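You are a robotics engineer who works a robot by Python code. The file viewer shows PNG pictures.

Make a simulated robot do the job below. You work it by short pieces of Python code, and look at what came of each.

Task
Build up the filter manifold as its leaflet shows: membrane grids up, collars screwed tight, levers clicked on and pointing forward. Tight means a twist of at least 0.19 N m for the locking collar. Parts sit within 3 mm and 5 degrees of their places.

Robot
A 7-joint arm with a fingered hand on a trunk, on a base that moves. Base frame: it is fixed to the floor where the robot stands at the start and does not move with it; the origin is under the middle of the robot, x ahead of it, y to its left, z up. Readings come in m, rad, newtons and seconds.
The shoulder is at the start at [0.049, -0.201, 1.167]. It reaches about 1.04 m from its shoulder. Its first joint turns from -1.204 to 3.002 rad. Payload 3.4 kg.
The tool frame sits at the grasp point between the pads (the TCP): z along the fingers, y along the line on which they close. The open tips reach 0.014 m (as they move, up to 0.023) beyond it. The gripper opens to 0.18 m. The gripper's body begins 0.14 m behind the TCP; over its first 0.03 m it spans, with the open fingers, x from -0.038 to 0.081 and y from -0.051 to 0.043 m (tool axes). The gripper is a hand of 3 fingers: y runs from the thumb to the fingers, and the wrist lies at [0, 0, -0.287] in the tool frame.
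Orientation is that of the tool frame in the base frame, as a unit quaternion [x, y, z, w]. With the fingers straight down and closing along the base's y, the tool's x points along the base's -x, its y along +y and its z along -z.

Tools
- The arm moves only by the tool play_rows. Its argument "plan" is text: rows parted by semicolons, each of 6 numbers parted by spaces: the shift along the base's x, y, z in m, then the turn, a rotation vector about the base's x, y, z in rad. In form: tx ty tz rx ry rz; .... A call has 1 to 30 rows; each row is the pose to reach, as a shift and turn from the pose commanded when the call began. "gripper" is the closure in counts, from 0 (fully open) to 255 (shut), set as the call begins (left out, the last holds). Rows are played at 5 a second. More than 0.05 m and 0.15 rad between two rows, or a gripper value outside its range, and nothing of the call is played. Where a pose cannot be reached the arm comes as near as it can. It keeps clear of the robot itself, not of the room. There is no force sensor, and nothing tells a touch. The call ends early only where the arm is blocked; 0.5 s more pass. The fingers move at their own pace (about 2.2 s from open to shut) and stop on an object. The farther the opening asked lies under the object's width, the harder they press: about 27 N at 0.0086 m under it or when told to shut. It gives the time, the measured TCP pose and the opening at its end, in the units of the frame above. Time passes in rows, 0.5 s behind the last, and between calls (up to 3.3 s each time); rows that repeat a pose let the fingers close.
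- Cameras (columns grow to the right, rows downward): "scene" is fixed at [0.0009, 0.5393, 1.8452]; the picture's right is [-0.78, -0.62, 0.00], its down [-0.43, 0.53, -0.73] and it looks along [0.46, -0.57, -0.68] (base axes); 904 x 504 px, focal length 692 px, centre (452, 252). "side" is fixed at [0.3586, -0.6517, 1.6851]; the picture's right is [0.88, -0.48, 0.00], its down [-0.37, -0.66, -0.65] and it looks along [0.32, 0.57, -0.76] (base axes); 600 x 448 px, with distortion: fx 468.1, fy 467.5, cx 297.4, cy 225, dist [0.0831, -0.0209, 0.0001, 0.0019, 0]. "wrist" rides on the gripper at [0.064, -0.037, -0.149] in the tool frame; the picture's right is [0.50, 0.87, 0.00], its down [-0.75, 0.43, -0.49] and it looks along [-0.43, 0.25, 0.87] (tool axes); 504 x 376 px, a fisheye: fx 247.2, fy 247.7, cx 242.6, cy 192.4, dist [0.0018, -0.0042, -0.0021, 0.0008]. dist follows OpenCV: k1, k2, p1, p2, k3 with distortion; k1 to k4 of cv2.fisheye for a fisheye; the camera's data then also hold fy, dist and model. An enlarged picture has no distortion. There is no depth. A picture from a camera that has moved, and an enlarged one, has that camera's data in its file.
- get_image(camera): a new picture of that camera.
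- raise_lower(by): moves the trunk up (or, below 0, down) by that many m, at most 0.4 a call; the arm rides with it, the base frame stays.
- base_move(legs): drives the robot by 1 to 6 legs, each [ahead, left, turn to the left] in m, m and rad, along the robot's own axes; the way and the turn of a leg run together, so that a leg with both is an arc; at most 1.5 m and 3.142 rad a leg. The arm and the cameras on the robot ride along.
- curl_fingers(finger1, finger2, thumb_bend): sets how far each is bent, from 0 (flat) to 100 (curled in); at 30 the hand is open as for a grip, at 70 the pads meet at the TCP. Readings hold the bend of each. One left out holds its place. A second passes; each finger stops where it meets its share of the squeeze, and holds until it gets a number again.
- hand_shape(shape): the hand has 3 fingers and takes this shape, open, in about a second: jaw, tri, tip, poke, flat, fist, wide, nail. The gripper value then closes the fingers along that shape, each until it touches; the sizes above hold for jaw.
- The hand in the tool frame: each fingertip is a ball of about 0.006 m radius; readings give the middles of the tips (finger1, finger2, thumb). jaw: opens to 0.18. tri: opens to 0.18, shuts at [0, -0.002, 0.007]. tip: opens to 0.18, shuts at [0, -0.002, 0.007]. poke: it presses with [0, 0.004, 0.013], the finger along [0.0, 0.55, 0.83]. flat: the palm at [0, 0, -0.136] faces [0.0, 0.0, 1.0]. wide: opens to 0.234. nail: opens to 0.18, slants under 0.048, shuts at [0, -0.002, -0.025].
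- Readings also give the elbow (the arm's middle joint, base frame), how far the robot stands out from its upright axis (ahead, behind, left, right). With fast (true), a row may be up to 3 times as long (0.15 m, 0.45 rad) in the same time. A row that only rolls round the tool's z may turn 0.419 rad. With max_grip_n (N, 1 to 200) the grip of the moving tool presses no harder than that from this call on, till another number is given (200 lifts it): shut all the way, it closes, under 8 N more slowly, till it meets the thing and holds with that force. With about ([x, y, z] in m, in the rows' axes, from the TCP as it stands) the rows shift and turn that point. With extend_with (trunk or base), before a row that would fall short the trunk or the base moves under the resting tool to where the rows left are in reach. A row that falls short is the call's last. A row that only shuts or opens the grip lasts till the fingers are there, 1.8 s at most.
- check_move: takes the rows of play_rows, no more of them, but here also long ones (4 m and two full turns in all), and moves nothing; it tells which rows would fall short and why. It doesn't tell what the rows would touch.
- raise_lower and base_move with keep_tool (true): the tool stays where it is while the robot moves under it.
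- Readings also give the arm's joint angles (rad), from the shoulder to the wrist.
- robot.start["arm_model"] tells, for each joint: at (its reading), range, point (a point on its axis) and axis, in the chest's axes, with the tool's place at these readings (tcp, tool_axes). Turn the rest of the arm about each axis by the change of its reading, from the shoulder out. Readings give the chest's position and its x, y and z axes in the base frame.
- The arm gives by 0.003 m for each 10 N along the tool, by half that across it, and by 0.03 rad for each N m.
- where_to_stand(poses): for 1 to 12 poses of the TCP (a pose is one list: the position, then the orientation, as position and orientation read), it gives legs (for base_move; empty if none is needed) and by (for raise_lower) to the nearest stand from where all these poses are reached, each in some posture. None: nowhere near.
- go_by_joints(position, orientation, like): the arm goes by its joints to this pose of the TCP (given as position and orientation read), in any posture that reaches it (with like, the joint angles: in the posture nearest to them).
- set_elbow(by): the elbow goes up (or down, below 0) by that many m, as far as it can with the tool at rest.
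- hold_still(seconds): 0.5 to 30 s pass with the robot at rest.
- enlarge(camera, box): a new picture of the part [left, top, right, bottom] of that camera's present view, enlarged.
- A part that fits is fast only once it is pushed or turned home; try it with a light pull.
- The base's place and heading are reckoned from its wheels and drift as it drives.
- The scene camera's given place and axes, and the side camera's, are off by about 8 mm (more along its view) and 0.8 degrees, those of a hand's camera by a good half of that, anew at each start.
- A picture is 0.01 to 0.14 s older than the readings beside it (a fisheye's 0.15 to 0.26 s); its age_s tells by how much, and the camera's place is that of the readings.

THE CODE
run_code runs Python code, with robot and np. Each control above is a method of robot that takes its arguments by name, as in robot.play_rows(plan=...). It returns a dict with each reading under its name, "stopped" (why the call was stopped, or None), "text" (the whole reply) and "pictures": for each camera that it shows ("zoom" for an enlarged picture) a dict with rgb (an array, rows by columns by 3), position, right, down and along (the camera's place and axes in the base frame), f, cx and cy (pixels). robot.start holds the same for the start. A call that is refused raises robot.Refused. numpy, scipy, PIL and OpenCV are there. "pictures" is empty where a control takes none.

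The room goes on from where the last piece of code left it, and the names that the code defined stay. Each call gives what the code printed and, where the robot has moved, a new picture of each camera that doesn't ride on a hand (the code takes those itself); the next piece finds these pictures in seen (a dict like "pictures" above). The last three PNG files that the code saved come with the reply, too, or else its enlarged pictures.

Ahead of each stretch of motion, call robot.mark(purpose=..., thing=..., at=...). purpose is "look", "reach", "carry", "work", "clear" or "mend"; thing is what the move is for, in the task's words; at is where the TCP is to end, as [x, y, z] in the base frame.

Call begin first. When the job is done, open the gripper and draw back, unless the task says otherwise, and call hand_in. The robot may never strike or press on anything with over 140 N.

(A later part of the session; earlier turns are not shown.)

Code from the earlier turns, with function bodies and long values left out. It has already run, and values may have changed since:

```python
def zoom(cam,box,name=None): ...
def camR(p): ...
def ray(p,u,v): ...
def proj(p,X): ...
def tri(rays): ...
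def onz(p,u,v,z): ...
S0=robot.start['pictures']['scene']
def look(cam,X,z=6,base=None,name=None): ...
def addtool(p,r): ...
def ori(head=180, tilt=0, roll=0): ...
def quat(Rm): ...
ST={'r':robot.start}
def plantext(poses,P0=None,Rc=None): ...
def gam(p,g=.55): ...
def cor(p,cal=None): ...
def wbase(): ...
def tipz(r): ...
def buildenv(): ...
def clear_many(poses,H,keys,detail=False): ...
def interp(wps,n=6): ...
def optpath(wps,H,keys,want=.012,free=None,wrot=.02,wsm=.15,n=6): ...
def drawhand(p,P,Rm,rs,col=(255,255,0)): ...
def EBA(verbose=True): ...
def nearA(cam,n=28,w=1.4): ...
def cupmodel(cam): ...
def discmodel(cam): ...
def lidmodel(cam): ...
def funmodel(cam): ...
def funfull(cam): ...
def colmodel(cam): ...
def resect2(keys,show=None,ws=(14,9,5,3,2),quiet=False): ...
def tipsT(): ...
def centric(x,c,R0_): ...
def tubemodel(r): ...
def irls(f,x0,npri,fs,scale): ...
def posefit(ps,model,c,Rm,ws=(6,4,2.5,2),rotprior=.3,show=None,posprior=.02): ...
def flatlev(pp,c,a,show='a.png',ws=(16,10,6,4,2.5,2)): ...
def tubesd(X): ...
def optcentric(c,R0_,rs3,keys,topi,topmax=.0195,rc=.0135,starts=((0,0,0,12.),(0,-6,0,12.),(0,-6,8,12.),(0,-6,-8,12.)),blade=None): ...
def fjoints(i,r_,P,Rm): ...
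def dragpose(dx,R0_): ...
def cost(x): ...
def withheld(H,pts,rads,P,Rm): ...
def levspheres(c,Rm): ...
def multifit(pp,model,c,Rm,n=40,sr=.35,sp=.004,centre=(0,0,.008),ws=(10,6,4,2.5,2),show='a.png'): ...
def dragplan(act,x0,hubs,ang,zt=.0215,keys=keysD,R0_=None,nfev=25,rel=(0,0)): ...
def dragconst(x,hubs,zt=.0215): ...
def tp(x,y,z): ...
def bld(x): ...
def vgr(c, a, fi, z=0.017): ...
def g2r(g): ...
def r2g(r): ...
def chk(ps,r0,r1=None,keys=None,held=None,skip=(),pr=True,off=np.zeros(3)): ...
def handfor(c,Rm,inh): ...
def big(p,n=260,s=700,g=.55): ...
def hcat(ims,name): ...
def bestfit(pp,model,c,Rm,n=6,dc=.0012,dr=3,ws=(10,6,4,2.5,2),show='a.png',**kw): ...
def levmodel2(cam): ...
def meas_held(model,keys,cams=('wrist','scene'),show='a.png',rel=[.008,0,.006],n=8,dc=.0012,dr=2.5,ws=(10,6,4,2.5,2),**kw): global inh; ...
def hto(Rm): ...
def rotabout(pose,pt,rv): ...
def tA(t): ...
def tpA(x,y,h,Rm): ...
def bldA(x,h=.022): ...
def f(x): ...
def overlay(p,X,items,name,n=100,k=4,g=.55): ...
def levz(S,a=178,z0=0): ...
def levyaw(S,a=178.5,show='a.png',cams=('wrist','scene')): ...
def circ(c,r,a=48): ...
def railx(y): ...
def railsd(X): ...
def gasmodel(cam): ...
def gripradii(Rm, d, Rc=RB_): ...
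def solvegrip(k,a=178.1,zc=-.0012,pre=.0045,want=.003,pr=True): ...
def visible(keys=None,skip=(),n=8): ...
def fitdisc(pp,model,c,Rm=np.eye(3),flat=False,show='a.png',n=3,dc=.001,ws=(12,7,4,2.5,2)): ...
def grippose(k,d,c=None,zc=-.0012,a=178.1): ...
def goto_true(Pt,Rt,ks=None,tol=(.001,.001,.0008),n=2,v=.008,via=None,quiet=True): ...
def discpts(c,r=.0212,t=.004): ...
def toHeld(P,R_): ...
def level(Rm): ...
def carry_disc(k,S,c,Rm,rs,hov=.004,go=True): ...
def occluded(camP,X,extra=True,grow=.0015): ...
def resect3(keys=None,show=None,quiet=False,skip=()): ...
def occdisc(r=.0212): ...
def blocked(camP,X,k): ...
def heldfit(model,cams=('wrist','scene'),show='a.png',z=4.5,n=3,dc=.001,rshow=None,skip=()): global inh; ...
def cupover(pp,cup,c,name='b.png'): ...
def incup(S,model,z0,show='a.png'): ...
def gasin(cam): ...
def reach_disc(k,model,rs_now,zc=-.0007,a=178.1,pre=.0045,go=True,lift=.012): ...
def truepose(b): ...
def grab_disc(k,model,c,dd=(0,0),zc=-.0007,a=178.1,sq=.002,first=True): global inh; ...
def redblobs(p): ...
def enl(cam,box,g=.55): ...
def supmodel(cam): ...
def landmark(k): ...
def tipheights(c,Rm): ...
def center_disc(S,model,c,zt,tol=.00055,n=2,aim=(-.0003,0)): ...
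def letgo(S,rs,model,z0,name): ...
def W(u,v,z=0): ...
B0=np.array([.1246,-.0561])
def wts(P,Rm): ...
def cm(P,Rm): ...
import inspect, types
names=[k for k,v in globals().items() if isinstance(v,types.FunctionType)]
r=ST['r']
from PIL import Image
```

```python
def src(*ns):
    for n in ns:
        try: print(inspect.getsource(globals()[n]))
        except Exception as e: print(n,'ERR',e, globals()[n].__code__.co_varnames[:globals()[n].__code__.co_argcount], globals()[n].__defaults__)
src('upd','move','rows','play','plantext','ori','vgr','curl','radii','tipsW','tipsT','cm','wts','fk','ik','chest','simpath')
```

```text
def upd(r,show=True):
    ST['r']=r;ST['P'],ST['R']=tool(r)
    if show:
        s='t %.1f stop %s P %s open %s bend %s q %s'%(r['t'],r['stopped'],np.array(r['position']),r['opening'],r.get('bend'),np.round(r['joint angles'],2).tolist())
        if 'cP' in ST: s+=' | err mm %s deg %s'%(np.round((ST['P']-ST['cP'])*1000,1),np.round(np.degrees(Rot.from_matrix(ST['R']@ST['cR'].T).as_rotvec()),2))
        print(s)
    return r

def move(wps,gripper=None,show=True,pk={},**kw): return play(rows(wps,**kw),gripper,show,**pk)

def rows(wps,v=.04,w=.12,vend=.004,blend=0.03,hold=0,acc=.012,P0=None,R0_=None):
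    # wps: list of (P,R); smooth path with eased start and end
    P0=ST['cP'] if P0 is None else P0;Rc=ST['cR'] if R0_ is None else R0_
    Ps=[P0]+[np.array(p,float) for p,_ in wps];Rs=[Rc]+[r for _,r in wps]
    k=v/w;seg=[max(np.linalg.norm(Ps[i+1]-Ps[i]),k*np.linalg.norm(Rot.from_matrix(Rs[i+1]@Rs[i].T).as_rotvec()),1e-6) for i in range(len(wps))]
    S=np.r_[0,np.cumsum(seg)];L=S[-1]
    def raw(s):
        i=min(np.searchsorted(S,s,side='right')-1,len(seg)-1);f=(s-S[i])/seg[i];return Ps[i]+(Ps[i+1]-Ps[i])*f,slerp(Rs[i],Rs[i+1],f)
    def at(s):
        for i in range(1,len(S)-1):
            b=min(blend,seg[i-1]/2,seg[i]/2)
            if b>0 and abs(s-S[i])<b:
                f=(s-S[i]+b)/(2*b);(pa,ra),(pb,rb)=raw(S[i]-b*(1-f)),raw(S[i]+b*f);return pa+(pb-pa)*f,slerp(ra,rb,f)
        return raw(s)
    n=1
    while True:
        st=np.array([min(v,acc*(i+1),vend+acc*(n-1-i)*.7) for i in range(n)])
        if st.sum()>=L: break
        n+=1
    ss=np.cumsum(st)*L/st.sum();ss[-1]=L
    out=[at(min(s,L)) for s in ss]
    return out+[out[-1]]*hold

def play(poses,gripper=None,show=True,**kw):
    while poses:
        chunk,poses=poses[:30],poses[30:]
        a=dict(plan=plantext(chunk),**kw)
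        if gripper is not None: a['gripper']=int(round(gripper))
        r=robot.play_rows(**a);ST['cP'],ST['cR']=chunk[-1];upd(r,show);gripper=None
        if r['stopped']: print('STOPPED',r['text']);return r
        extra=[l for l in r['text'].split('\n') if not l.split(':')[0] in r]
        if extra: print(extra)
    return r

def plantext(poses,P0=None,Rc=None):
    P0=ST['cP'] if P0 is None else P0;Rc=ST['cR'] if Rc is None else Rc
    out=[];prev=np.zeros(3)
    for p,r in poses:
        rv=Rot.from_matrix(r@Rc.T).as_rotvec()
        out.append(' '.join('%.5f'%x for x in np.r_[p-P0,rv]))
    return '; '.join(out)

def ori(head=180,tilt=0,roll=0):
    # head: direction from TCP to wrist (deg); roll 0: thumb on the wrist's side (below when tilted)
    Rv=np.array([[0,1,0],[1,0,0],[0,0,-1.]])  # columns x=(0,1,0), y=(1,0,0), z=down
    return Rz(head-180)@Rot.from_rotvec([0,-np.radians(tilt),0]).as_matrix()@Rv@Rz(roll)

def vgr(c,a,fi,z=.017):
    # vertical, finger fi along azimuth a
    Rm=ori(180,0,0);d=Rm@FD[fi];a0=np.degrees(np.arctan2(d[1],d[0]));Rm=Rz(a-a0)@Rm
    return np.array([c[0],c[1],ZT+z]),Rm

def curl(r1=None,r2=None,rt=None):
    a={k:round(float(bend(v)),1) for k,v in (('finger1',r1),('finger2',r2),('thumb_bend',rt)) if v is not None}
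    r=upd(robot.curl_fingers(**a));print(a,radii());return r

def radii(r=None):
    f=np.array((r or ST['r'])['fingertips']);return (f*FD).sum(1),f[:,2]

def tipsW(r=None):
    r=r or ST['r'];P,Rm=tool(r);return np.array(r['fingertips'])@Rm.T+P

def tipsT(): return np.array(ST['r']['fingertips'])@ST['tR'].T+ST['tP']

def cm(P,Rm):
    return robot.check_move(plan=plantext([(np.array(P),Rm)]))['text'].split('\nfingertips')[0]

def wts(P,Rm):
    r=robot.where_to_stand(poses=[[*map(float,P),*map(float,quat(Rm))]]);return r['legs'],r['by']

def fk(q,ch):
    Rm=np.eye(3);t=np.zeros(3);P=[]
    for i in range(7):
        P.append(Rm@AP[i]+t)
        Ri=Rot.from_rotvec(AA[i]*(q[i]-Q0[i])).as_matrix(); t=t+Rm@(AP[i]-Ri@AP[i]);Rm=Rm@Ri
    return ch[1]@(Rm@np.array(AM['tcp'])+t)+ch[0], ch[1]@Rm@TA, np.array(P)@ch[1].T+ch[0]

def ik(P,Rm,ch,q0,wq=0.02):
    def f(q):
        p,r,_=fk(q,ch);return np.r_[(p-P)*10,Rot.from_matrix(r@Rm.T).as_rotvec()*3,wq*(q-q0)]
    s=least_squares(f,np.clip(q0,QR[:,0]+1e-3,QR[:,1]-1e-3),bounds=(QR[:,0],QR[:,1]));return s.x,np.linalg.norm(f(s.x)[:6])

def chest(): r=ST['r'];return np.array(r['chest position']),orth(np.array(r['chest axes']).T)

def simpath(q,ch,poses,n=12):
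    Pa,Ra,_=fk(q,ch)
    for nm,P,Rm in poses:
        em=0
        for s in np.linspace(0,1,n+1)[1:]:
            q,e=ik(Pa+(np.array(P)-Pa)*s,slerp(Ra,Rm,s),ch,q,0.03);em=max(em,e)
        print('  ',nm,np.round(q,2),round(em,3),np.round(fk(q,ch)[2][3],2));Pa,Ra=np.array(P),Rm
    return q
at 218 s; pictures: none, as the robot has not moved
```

```python
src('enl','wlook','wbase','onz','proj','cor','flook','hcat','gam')
a=robot.enlarge(camera='wrist',box=[290,20,500,220])['pictures']['zoom']
print({k:v for k,v in a.items() if k!='rgb'},a['rgb'].shape)
Image.fromarray(a['rgb']).save('/tmp/al1.png')
b=robot.enlarge(camera='scene',box=[520,60,904,460])['pictures']['zoom']
Image.fromarray(b['rgb']).save('/tmp/al2.png')
```

```text
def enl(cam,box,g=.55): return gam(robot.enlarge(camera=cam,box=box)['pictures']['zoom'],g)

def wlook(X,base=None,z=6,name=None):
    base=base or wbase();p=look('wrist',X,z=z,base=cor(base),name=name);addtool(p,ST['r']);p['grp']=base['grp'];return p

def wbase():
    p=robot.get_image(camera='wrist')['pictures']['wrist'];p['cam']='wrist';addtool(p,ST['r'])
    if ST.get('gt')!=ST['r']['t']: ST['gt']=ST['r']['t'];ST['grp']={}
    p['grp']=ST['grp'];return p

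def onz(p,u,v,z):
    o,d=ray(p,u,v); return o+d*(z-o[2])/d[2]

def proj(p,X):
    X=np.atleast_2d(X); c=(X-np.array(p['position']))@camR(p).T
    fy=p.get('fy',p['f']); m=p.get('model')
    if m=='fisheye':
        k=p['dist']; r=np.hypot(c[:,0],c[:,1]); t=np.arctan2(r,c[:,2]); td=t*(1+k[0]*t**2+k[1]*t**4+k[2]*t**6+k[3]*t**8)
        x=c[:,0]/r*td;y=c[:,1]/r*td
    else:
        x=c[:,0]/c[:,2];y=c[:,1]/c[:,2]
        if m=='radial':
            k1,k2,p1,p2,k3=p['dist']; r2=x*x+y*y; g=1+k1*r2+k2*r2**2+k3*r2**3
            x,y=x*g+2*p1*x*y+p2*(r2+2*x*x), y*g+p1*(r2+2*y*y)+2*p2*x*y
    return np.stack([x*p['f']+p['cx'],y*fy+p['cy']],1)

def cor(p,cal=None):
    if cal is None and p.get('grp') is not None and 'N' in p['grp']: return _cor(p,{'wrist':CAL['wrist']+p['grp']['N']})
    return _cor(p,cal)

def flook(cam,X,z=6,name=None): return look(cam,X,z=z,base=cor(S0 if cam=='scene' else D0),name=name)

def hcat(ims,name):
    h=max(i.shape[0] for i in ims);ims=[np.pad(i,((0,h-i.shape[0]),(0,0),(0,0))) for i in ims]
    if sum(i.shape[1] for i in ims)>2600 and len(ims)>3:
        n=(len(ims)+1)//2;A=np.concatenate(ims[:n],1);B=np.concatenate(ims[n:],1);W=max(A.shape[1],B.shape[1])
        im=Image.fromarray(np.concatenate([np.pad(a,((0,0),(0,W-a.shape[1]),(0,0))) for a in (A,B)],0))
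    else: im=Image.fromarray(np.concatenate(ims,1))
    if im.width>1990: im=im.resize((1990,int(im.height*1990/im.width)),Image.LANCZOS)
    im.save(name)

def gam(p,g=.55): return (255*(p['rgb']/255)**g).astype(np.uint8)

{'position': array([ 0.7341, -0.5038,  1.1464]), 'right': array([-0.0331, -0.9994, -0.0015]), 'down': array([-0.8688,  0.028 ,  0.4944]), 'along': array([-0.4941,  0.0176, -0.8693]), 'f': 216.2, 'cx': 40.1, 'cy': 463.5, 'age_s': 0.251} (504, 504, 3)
at 218 s; pictures: al1.png, al2.png
```

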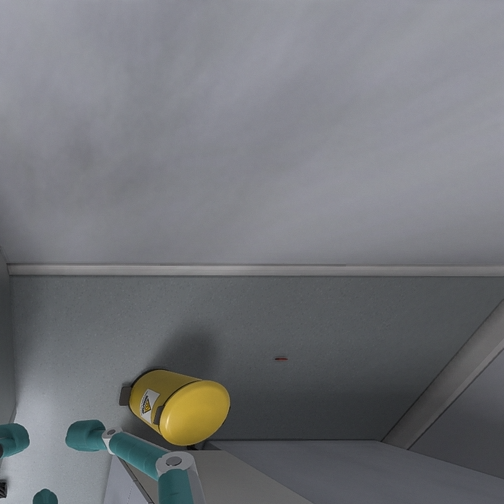

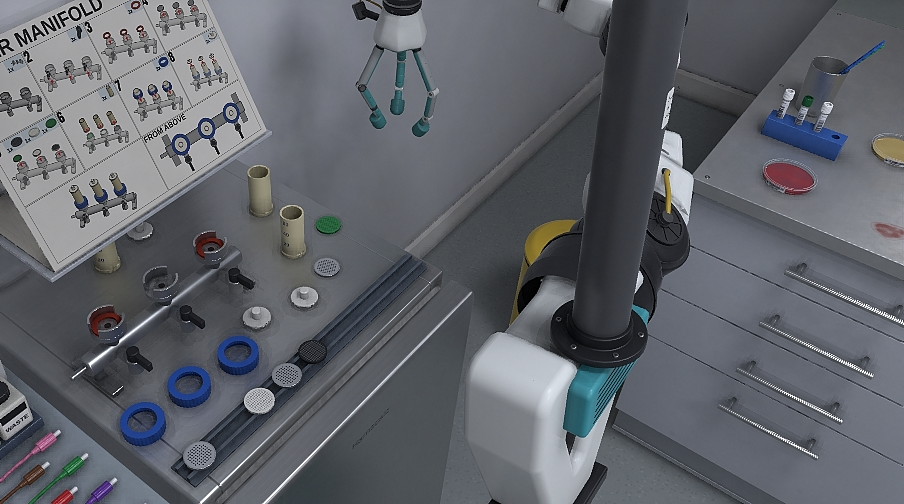

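```python
B=np.array([0.1246,-0.0561,0])
def along(P,S,roll=120):
    d=np.array(S)-np.array(P);head=np.degrees(np.arctan2(d[1],d[0]));tilt=np.degrees(np.arctan2(np.hypot(d[0],d[1]),d[2]))
    return ori(head,tilt,roll)
S=B+[0.17,-0.2,0.9]
P=S+[0.0,-0.55,0];P[2]=.05
print(cm(P,along(P,S)))
P=S+[0.0,-0.62,0];P[2]=.05
print(cm(P,along(P,S)))
print(robot.start['text'] if 'text' in robot.start else robot.start.keys())
```

```text
would fall short: row 1 (row 1: the arm is stretched; short by 0.251 m and 0.384 rad; the last pose is in reach with the trunk moved by -0.25 m; with extend_with the robot looks for a place from which the rows are in reach)
would fall short: row 1 (row 1: the arm is stretched; short by 0.29 m and 0.436 rad; no clear posture reaches the last pose from here; with extend_with the robot looks for a place from which the rows are in reach)
t: 0.0
position: [0.3531, -0.427, 1.1776]
orientation: [0.001, 1.0, -0.001, -0.001]
opening: 0.1797
shape: jaw
bend: [30.0, 30.0, 30.0]
fingertips: [[0.0833, 0.0481, 0.0074], [-0.083, 0.0477, 0.0067], [-0.0006, -0.0966, 0.0077]]
joint angles: [0.405, 2.332, -0.147, 1.787, -0.82, 1.625, 1.628]
elbow: [-0.001, -0.481, 1.4248]
trunk travel left (down, up): [-0.275, 0.267]
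robot x, y, heading: [0.0004, 0.0002, 0.001]
stands out: [0.444, 0.256, 0.239, 0.574]
chest position: [0.0297, -0.0059, 1.1691]
chest axes: [[0.9952, 0.0005, -0.0974], [0.0, 1.0, 0.0055], [0.0974, -0.0055, 0.9952]]
at 218 s; pictures: scene, side
```

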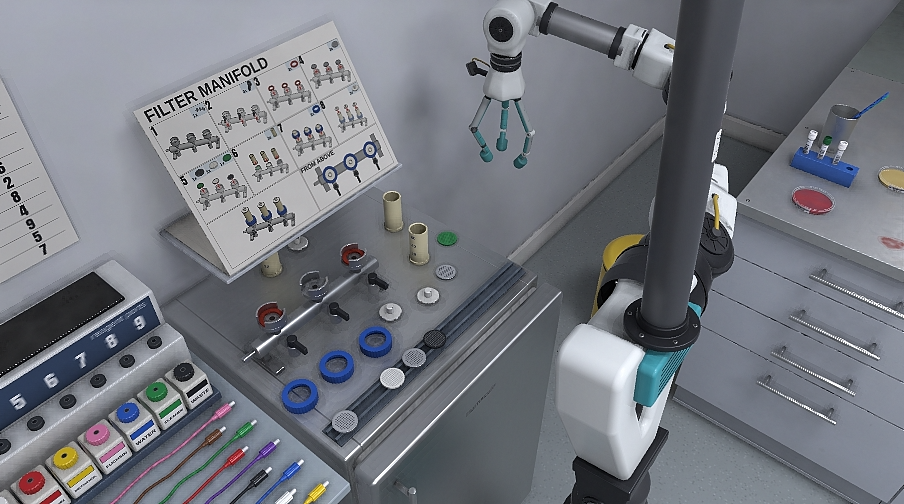

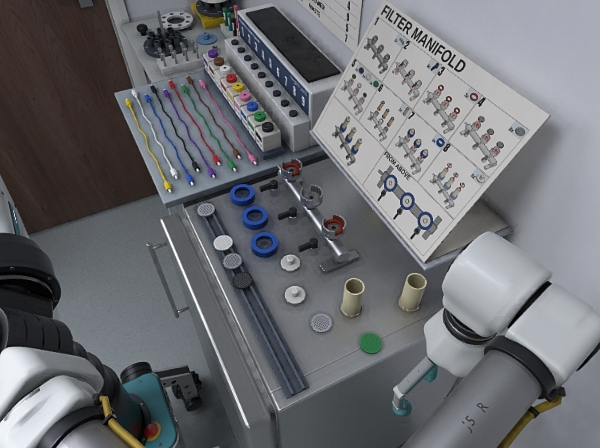

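```python
import re,time
def reachable(P,Rm):
    t=cm(P,Rm)
    m=re.search(r'trunk moved by (-?[\d.]+)',t)
    return (m.group(1) if m else None),t
t0=time.time()
res=[]
for az in (20,-20,-60,-100,-140):
    lo,hi=.35,.72
    last=None
    for it in range(6):
        mid=(lo+hi)/2
        P=S+mid*np.array([np.cos(np.radians(az)),np.sin(np.radians(az)),0]);P[2]=.05
        by,t=reachable(P,along(P,S))
        if by is not None: lo=mid;last=by
        else: hi=mid
    res.append((az,lo,hi,last));print(res[-1],time.time()-t0)
hcat([enl('side',[60,320,260,448],.7),enl('scene',[540,400,700,504],.7)],'/tmp/base.png')
```

```text
(20, 0.5812499999999999, 0.5870312499999999, '-0.25') 3.5132412910461426
(-20, 0.5812499999999999, 0.5870312499999999, '-0.25') 6.923710346221924
(-60, 0.5812499999999999, 0.5870312499999999, '-0.25') 10.45794677734375
(-100, 0.57546875, 0.5812499999999999, '-0.25') 13.978205919265747
(-140, 0.57546875, 0.5812499999999999, '-0.25') 18.01364302635193
at 218 s; pictures: scene, side, base.png
```

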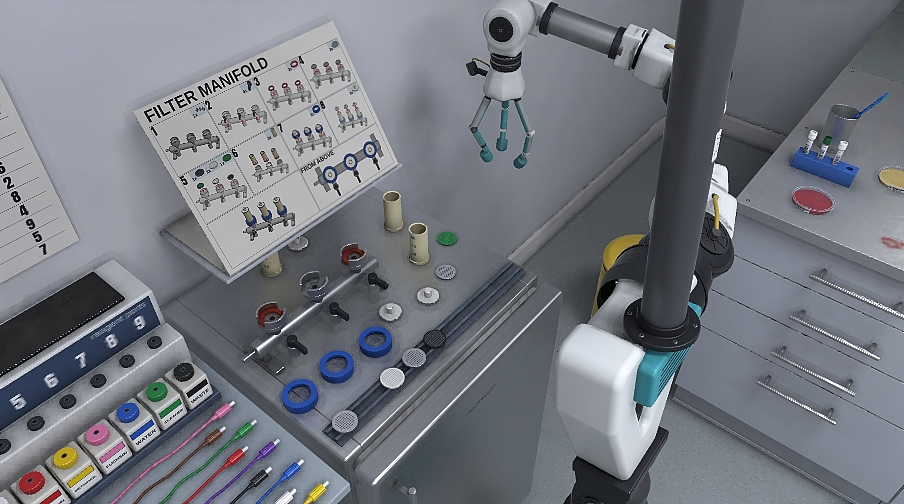

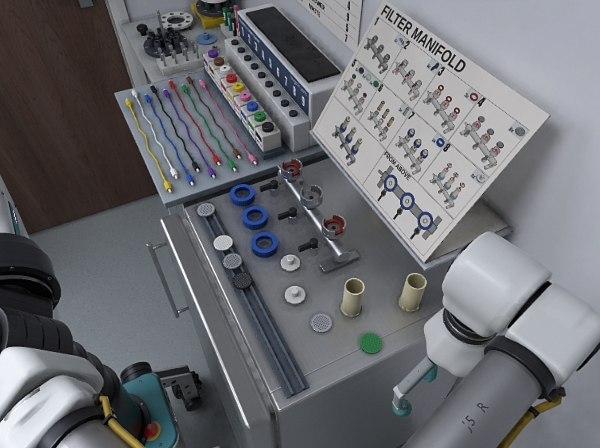

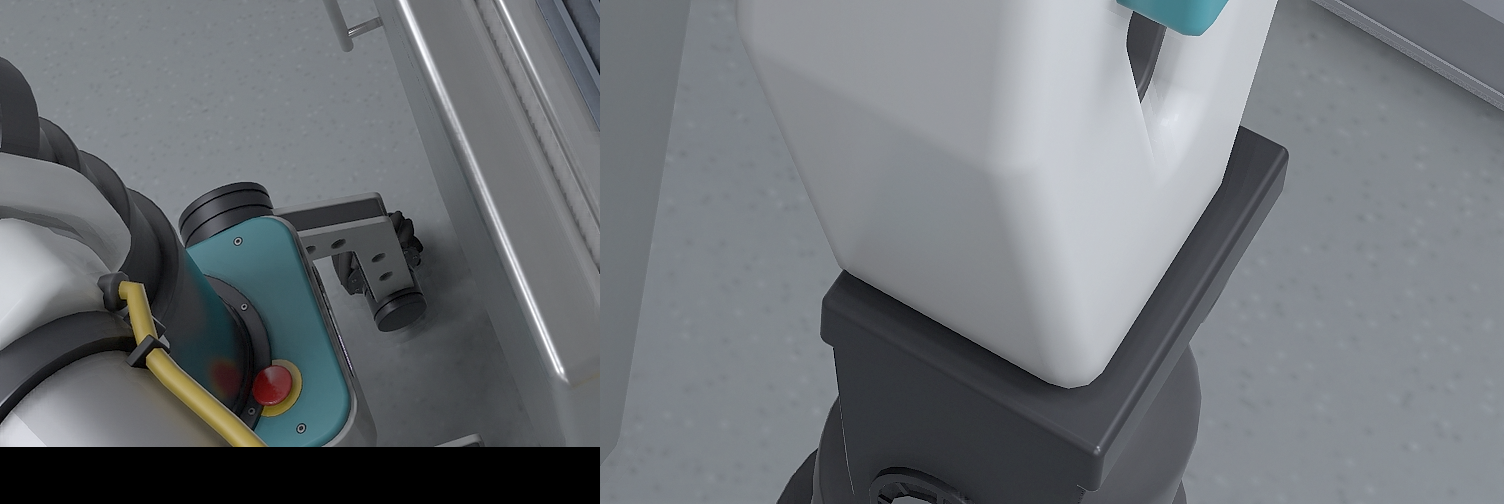

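```python
wb=cor(wbase())
z1=look('wrist',np.array([.30,-.22,.05]),z=4,base=wb)
z2=look('wrist',np.array([.45,-1.0,.15]),z=2.5,base=wb)
z3=look('wrist',np.array([.62,-1.645,.02]),z=6,base=wb)
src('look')
for z in (z1,z2,z3): print({k:v for k,v in z.items() if k in('f','cx','cy')},z['rgb'].shape)
hcat([gam(z1,.6),gam(z2,.6),gam(z3,.6)],'/tmp/w3.png')
```

```text
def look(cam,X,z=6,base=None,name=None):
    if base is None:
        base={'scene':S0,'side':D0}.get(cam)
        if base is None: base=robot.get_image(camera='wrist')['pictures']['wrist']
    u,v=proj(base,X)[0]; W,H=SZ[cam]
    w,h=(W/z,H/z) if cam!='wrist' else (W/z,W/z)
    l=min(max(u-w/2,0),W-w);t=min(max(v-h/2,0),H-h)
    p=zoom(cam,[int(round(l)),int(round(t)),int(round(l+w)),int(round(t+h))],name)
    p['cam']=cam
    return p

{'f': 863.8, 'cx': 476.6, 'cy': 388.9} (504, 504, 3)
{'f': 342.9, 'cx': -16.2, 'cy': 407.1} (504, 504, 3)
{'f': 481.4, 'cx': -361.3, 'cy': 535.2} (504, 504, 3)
at 218 s; pictures: w3.png
```

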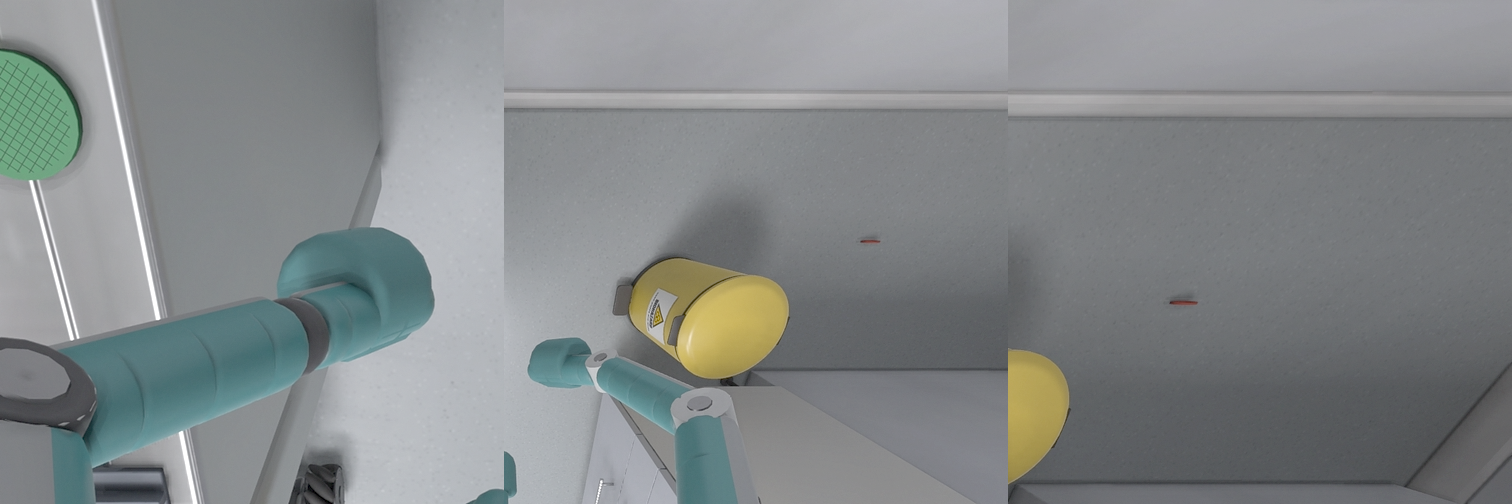

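```python
import cv2
def ortho(ps,x0,x1,y0,y1,z=0.,res=.002,g=.6,grid=.1):
    xs=np.arange(x1,x0,-res);ys=np.arange(y1,y0,-res)
    X=np.stack([*np.meshgrid(xs,ys,indexing='ij'),np.full((len(xs),len(ys)),z)],-1).reshape(-1,3)
    out=np.zeros((len(xs),len(ys),3),np.uint8)
    for p in ps:
        uv=proj(p,X).reshape(len(xs),len(ys),2).astype(np.float32)
        dep=((X-p['position'])@camR(p)[2]).reshape(len(xs),len(ys))
        im=cv2.remap(gam(p,g),uv[...,0],uv[...,1],cv2.INTER_CUBIC)
        H,W_=p['rgb'].shape[:2]
        ok=(uv[...,0]>0)&(uv[...,0]<W_-1)&(uv[...,1]>0)&(uv[...,1]<H-1)&((dep>0)|(p.get('model')=='fisheye'))
        out[ok]=im[ok]
    for x in np.arange(np.ceil(x0/grid)*grid,x1,grid):
        i=int(round((x1-x)/res));out[min(i,len(xs)-1),::4]=(0,0,255);cv2.putText(out,'%.2f'%x,(2,i-2),0,.4,(255,0,0),1)
    for y in np.arange(np.ceil(y0/grid)*grid,y1,grid):
        j=int(round((y1-y)/res));out[::4,min(j,len(ys)-1)]=(0,0,255);cv2.putText(out,'%.2f'%y,(j+1,12),0,.4,(255,0,0),1)
    return out
wraw=wbase()
tiles=[cor(wraw)]
for box in ([170,0,296,126],[270,0,396,126],[170,100,296,226],[270,100,396,226],[170,200,296,326],[270,200,396,326],[360,40,486,166]):
    p=zoom('wrist',box);p['cam']='wrist';addtool(p,ST['r']);p['grp']=wraw['grp'];tiles.append(cor(p))
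Image.fromarray(ortho(tiles,-.2,1.05,-1.9,0.0,res=.00125)).save('/tmp/ortho.png')
Image.fromarray(ortho([cor(S0)],-.4,1.05,-1.9,0.0,res=.002)).save('/tmp/ortho_s.png')
```

```text
at 218 s; pictures: ortho.png, ortho_s.png
```

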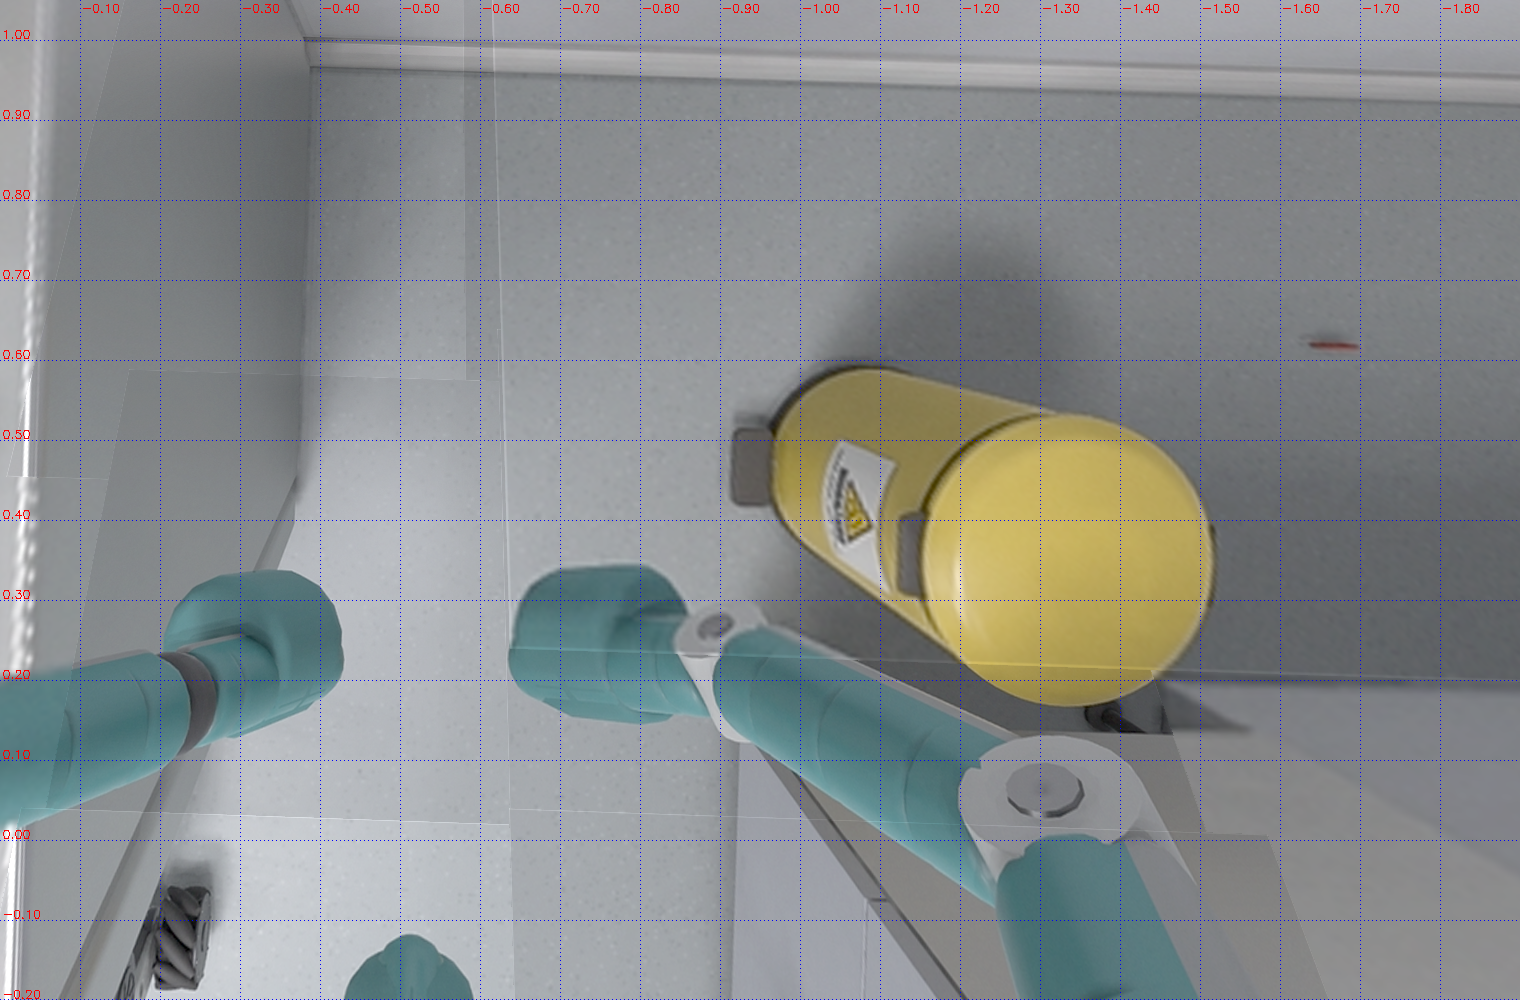

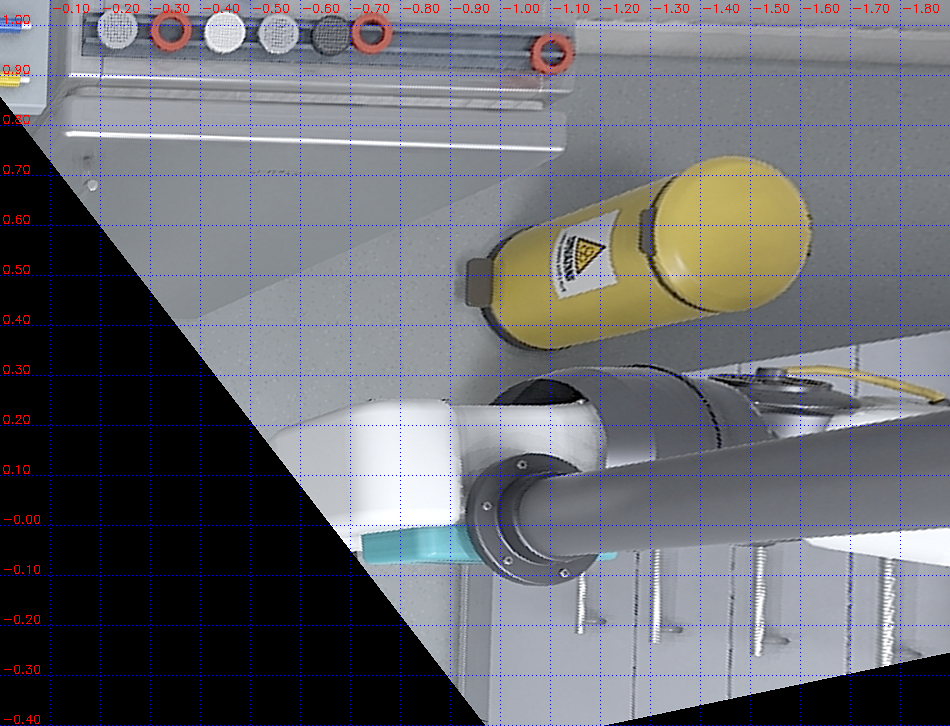

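```python
sc=robot.get_image(camera='scene')['pictures']['scene'];sc['cam']='scene'
sd=robot.get_image(camera='side')['pictures']['side'];sd['cam']='side'
t2=list(tiles)
for box in ([370,150,496,276],[370,250,496,376]):
    p=zoom('wrist',box);p['cam']='wrist';addtool(p,ST['r']);p['grp']=wraw['grp'];t2.append(cor(p))
hcat([ortho([cor(sc)],-.4,.6,-1.6,-.7,z=.9,res=.0015),ortho(t2,-.4,.6,-1.6,-.7,z=.9,res=.0015)],'/tmp/o1.png')
p=zoom('side',[100,330,240,448]);p['cam']='side'
hcat([ortho([cor(p)],.1,.5,-.2,.3,z=z,res=.001,grid=.05) for z in (.05,.1,.25)],'/tmp/o2.png')
for P in ([1.3,-.2,.95],[1.15,-.2,.95],[.6,-1.2,.6],[.6,-1.3,.5],[.6,-1.4,.3],[.62,-1.5,.1],[-.5,-1.6,1.0]):
    P=np.array(P);print(P,wts(P,along(P,[.3,-.5,1.1])))
```

```text
[ 1.3  -0.2   0.95] ([[0.225, -0.525, 0.0], [0.0, 0.0, 1.047]], -0.1)
[ 1.15 -0.2   0.95] ([], -0.2)
[ 0.6 -1.2  0.6] ([[0.0, -0.225, 0.0]], -0.2)
[ 0.6 -1.3  0.5] ([[0.0, -0.375, 0.0]], -0.2)
[ 0.6 -1.4  0.3] ([[0.375, -0.6, 0.0]], -0.2)
[ 0.62 -1.5   0.1 ] (None, None)
[-0.5 -1.6  1. ] ([[-0.45, -0.525, 0.0]], 0.0)
at 218 s; pictures: scene, side, o1.png, o2.png
```

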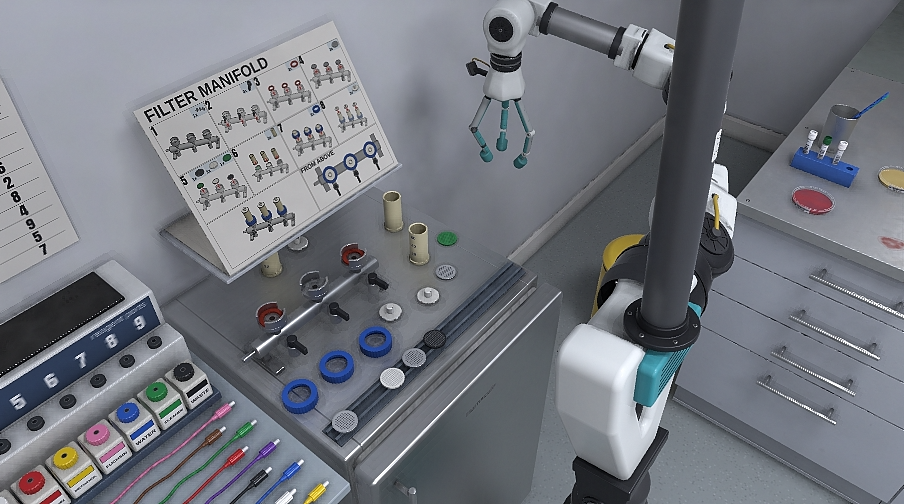

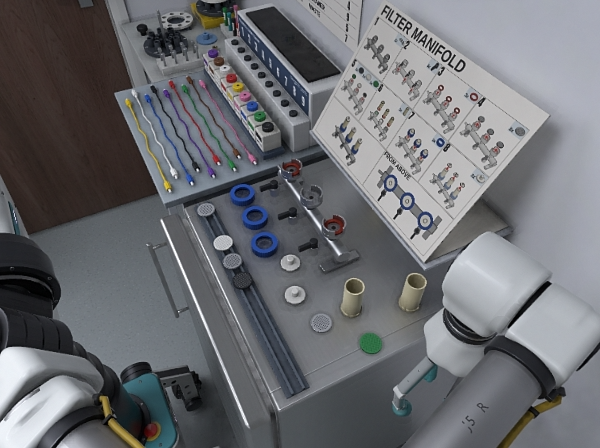

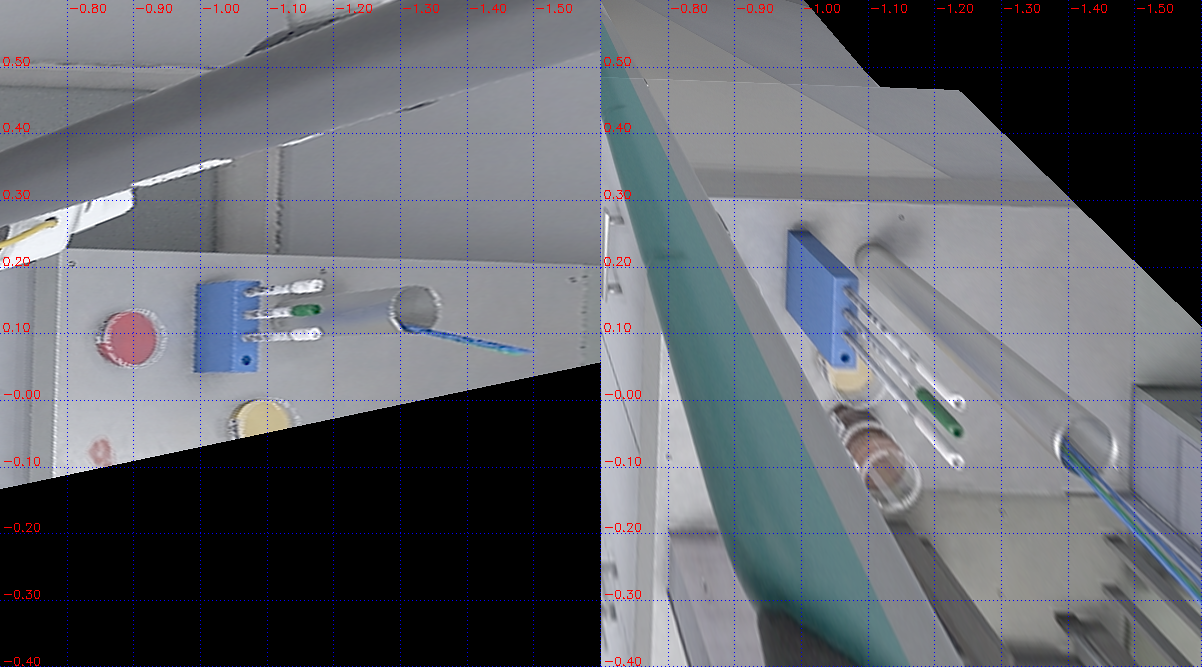

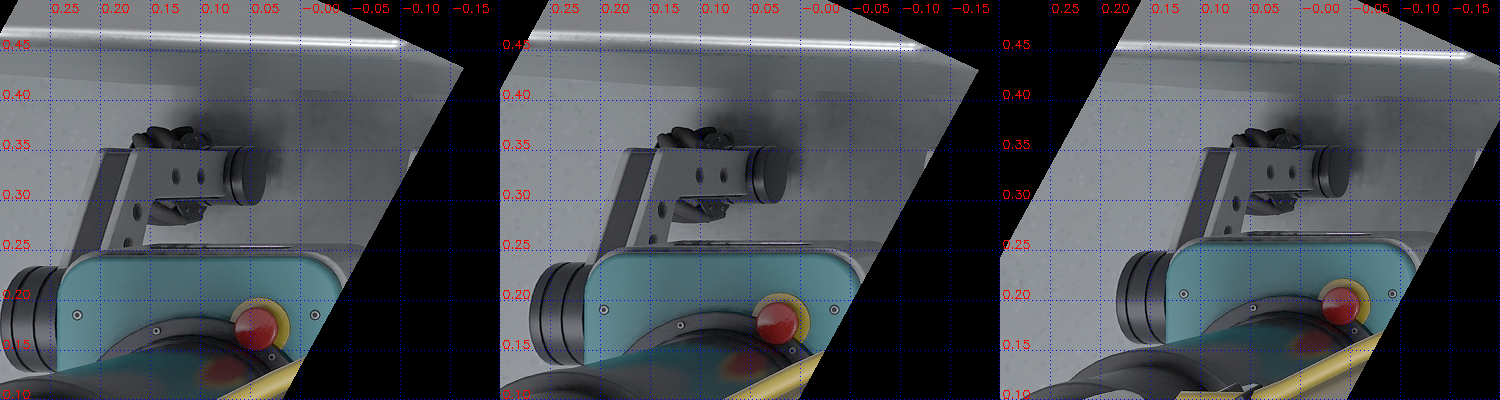

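```python
def wz(box):
    p=zoom('wrist',box);p['cam']='wrist';addtool(p,ST['r']);p['grp']=wraw['grp'];return cor(p)
def fz(cam,box):
    p=zoom(cam,box);p['cam']=cam;return cor(p)
A=wz([270,180,400,376]);Bq=fz('scene',[640,170,904,480])
print(A['rgb'].shape,Bq['rgb'].shape)
Image.fromarray(gam(A,.8)).resize((A['rgb'].shape[1]*2,A['rgb'].shape[0]*2),Image.LANCZOS).save('/tmp/a.png')
Image.fromarray(gam(Bq,.7)).resize((Bq['rgb'].shape[1]*2,Bq['rgb'].shape[0]*2),Image.LANCZOS).save('/tmp/b.png')
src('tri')
```

```text
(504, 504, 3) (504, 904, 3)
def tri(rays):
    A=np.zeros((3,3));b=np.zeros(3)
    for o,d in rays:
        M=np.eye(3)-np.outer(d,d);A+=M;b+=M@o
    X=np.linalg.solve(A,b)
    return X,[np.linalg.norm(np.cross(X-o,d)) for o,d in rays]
at 218 s; pictures: a.png, b.png
```

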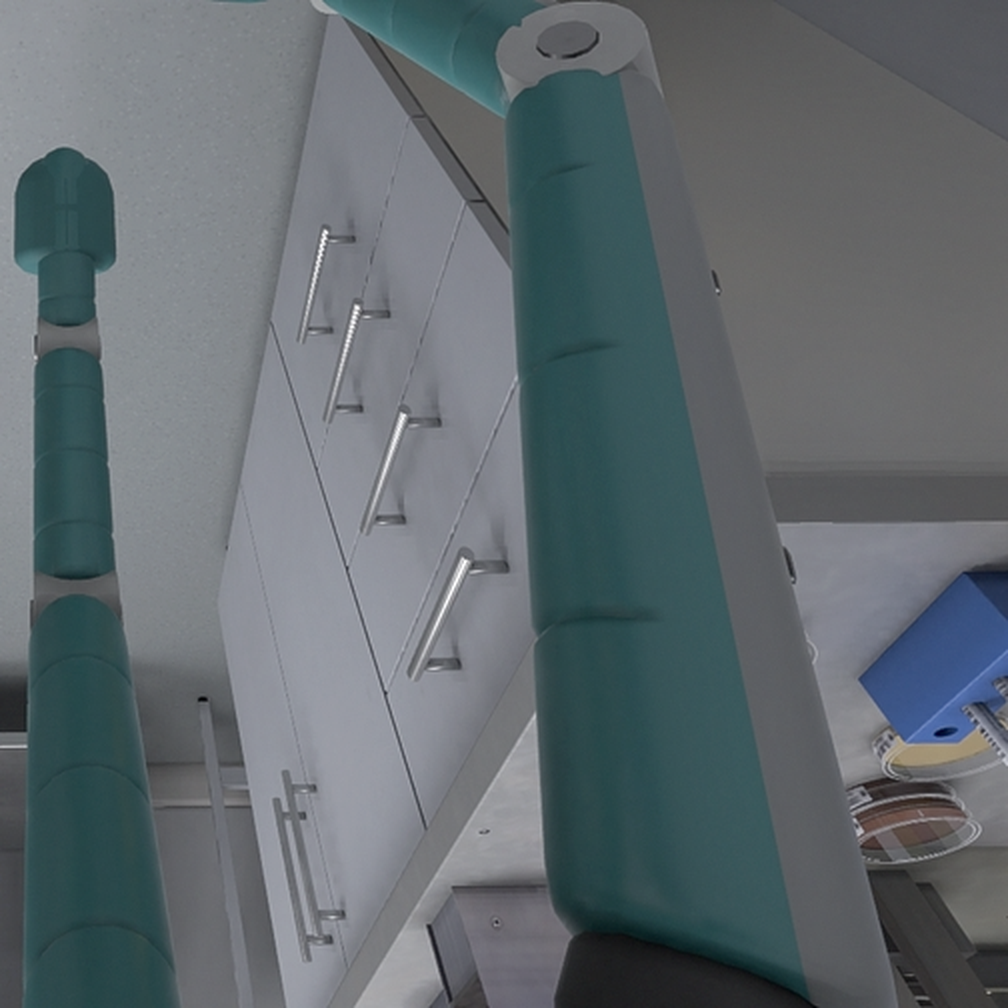

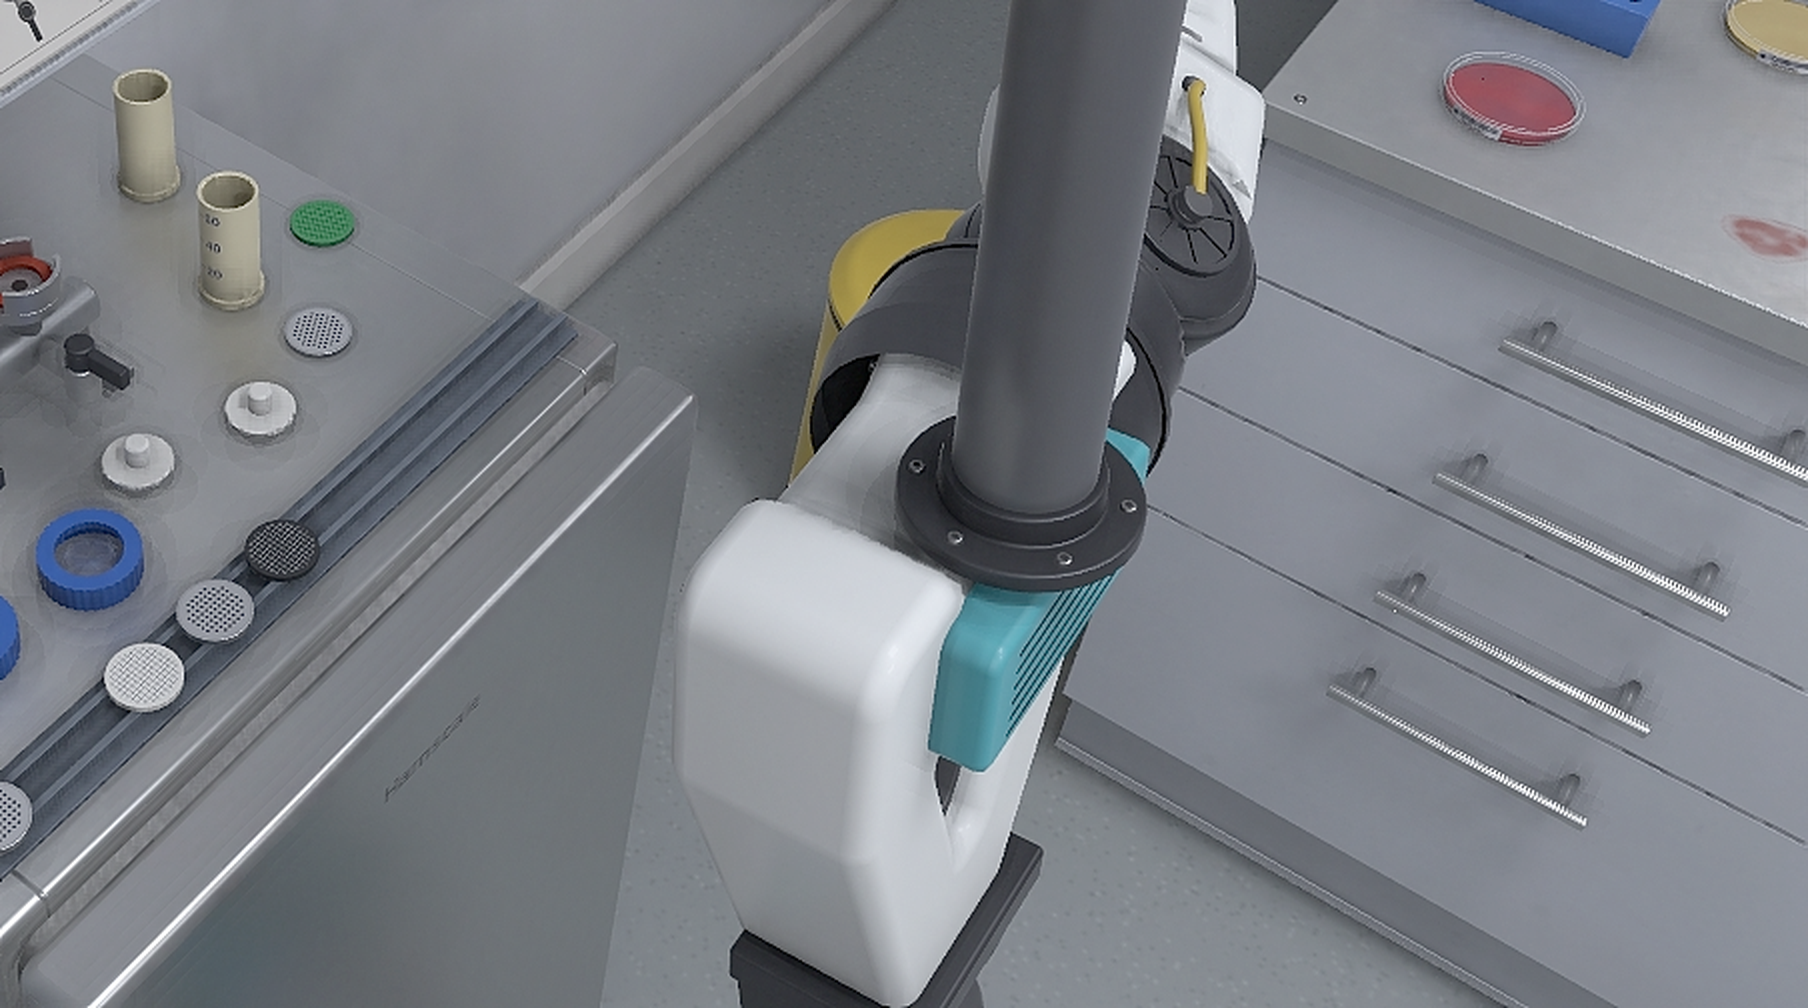

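```python
def T2(a,b): 
    X,e=tri([ray(A,a[0]/2,a[1]/2),ray(Bq,b[0]/2,b[1]/2)]);return np.round(X,3),np.round(e,3)
for nm,a,b in [('h4 near',(326,228),(1330,690)),('h4 far',(300,343),(1585,822)),('h3 near',(358,302),(1378,595)),('h2 near',(405,410),(1437,478)),('h1 near',(467,553),(1503,346)),('h1 post',(507,567),(1550,328)),('h4 post',(354,239),(1372,674)),('drawer corner',(337,10),(1072,700))]:
    print(nm,T2(a,b))
print('plinth',onz(Bq,1058/2,745/2,0),onz(Bq,1450/2,995/2,0))
print('top corner',onz(Bq,1268/2,110/2,.857))
print('door top corner',onz(Bq,696/2,397/2,.84),onz(Bq,645/2,368/2,.84),'table corner',onz(Bq,615/2,345/2,.85))
```

```text
h4 near (array([ 0.025, -0.825,  0.369]), array([0.001, 0.001]))
h4 far (array([-0.172, -0.816,  0.375]), array([0., 0.]))
h3 near (array([ 0.025, -0.825,  0.489]), array([0., 0.]))
h2 near (array([ 0.025, -0.825,  0.624]), array([0.001, 0.001]))
h1 near (array([ 0.026, -0.826,  0.759]), array([0.001, 0.001]))
h1 post (array([ 0.006, -0.863,  0.76 ]), array([0.001, 0.001]))
h4 post (array([ 0.004, -0.863,  0.367]), array([0., 0.]))
drawer corner (array([ 0.211, -0.875,  0.149]), array([0.005, 0.005]))
plinth [ 0.2202 -0.9339  0.    ] [-0.1716 -0.8985  0.    ]
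top corner [ 0.2262 -0.8408  0.857 ]
door top corner [ 0.4066 -0.3704  0.84  ] [ 0.4448 -0.3725  0.84  ] table corner [ 0.466  -0.3692  0.85  ]
at 218 s; pictures: none, as the robot has not moved
```

```python
from scipy.optimize import minimize
def rect(cx,cy,hx,hy,n=6):
    t=np.linspace(-1,1,n);return np.r_[np.c_[cx+hx*t,np.full(n,cy+hy)],np.c_[cx+hx*t,np.full(n,cy-hy)],np.c_[np.full(n,cx+hx),cy+hy*t],np.c_[np.full(n,cx-hx),cy+hy*t]]
WH=np.concatenate([rect(sx*.205,sy*.195,.053,.035) for sx in(1,-1) for sy in(1,-1)])
BD=np.concatenate([rect(0,0,.15,.195,12),rect(0,0,.235,.2,16)])
ry=np.radians(-1.8);Rr=np.array([[np.cos(ry),-np.sin(ry)],[np.sin(ry),np.cos(ry)]])
def sdr(X,c,x0,x1,y0,y1):
    U=(X-c)@Rr;d=np.maximum(np.array([x0,y0])-U,U-np.array([x1,y1]));return np.linalg.norm(np.maximum(d,0),axis=1)+np.minimum(d.max(1),0)
BIN=np.array([.473,-1.089])
def bclear(b,det=False):
    c,s=np.cos(b[2]),np.sin(b[2]);Rb=np.array([[c,-s],[s,c]]);Wp=WH@Rb.T+b[:2];Bp=BD@Rb.T+b[:2];Al=np.r_[Wp,Bp]
    d=dict(cab=sdr(Al,np.array([.405,-.370]),0,.6,0,.6).min(),
      bench=sdr(Al,np.array([.222,-.870]),-1.5,0,-2,0).min(),
      hand=sdr(Bp,np.array([.03,-.818]),-.22,0,-.05,0).min(),
      bin=(np.linalg.norm(Al-BIN,axis=1)-.13).min(),
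      pedal=sdr(Wp,np.array([.47,-.905]),-.052,.052,-.07,0).min(),
      wall=(.978+.029*Al[:,1]-Al[:,0]).min())
    return {k:round(v,3) for k,v in d.items()} if det else min(d.values())
GK=np.array([.621,-1.645])
def shd(b,f=.183):
    c,s=np.cos(b[2]),np.sin(b[2]);return b[:2]+np.array([c*f+s*.2,s*f-c*.2])
for h in (-15,-20,-25,-30,-35,-40,-45,-50):
  for mg in (.012,.025):
    best=None
    for x in np.arange(.5,.72,.005):
        for y in np.arange(-.9,-.6,.005):
            b=np.array([x,y,np.radians(h)])
            D=np.linalg.norm(shd(b)-GK)
            if (best is None or D<best[0]) and bclear(b)>=mg: best=(D,b)
    if best: print(h,mg,round(best[0],3),np.round(best[1][:2],3),bclear(best[1],True))
```

```text
-15 0.012 0.646 [ 0.585 -0.765] {'cab': np.float64(0.107), 'bench': np.float64(0.056), 'hand': np.float64(0.279), 'bin': np.float64(0.012), 'pedal': np.float64(0.027), 'wall': np.float64(0.067)}
-15 0.025 0.66 [ 0.58 -0.75] {'cab': np.float64(0.092), 'bench': np.float64(0.05), 'hand': np.float64(0.273), 'bin': np.float64(0.025), 'pedal': np.float64(0.035), 'wall': np.float64(0.072)}
-20 0.012 0.626 [ 0.61  -0.775] {'cab': np.float64(0.099), 'bench': np.float64(0.068), 'hand': np.float64(0.293), 'bin': np.float64(0.012), 'pedal': np.float64(0.016), 'wall': np.float64(0.028)}
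-20 0.025 0.644 [ 0.595 -0.755] {'cab': np.float64(0.08), 'bench': np.float64(0.052), 'hand': np.float64(0.277), 'bin': np.float64(0.026), 'pedal': np.float64(0.037), 'wall': np.float64(0.044)}
-25 0.012 0.615 [ 0.61  -0.775] {'cab': np.float64(0.085), 'bench': np.float64(0.057), 'hand': np.float64(0.284), 'bin': np.float64(0.013), 'pedal': np.float64(0.033), 'wall': np.float64(0.017)}
-25 0.025 0.634 [ 0.6   -0.755] {'cab': np.float64(0.066), 'bench': np.float64(0.049), 'hand': np.float64(0.273), 'bin': np.float64(0.027), 'pedal': np.float64(0.05), 'wall': np.float64(0.028)}
-30 0.012 0.612 [ 0.605 -0.77 ] {'cab': np.float64(0.069), 'bench': np.float64(0.054), 'hand': np.float64(0.272), 'bin': np.float64(0.012), 'pedal': np.float64(0.057), 'wall': np.float64(0.014)}
-30 0.025 0.641 [ 0.595 -0.74 ] {'cab': np.float64(0.039), 'bench': np.float64(0.069), 'hand': np.float64(0.262), 'bin': np.float64(0.027), 'pedal': np.float64(0.08), 'wall': np.float64(0.025)}
-35 0.012 0.641 [ 0.6   -0.735] {'cab': np.float64(0.025), 'bench': np.float64(0.098), 'hand': np.float64(0.268), 'bin': np.float64(0.013), 'pedal': np.float64(0.08), 'wall': np.float64(0.015)}
at 218 s; pictures: none, as the robot has not moved
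```

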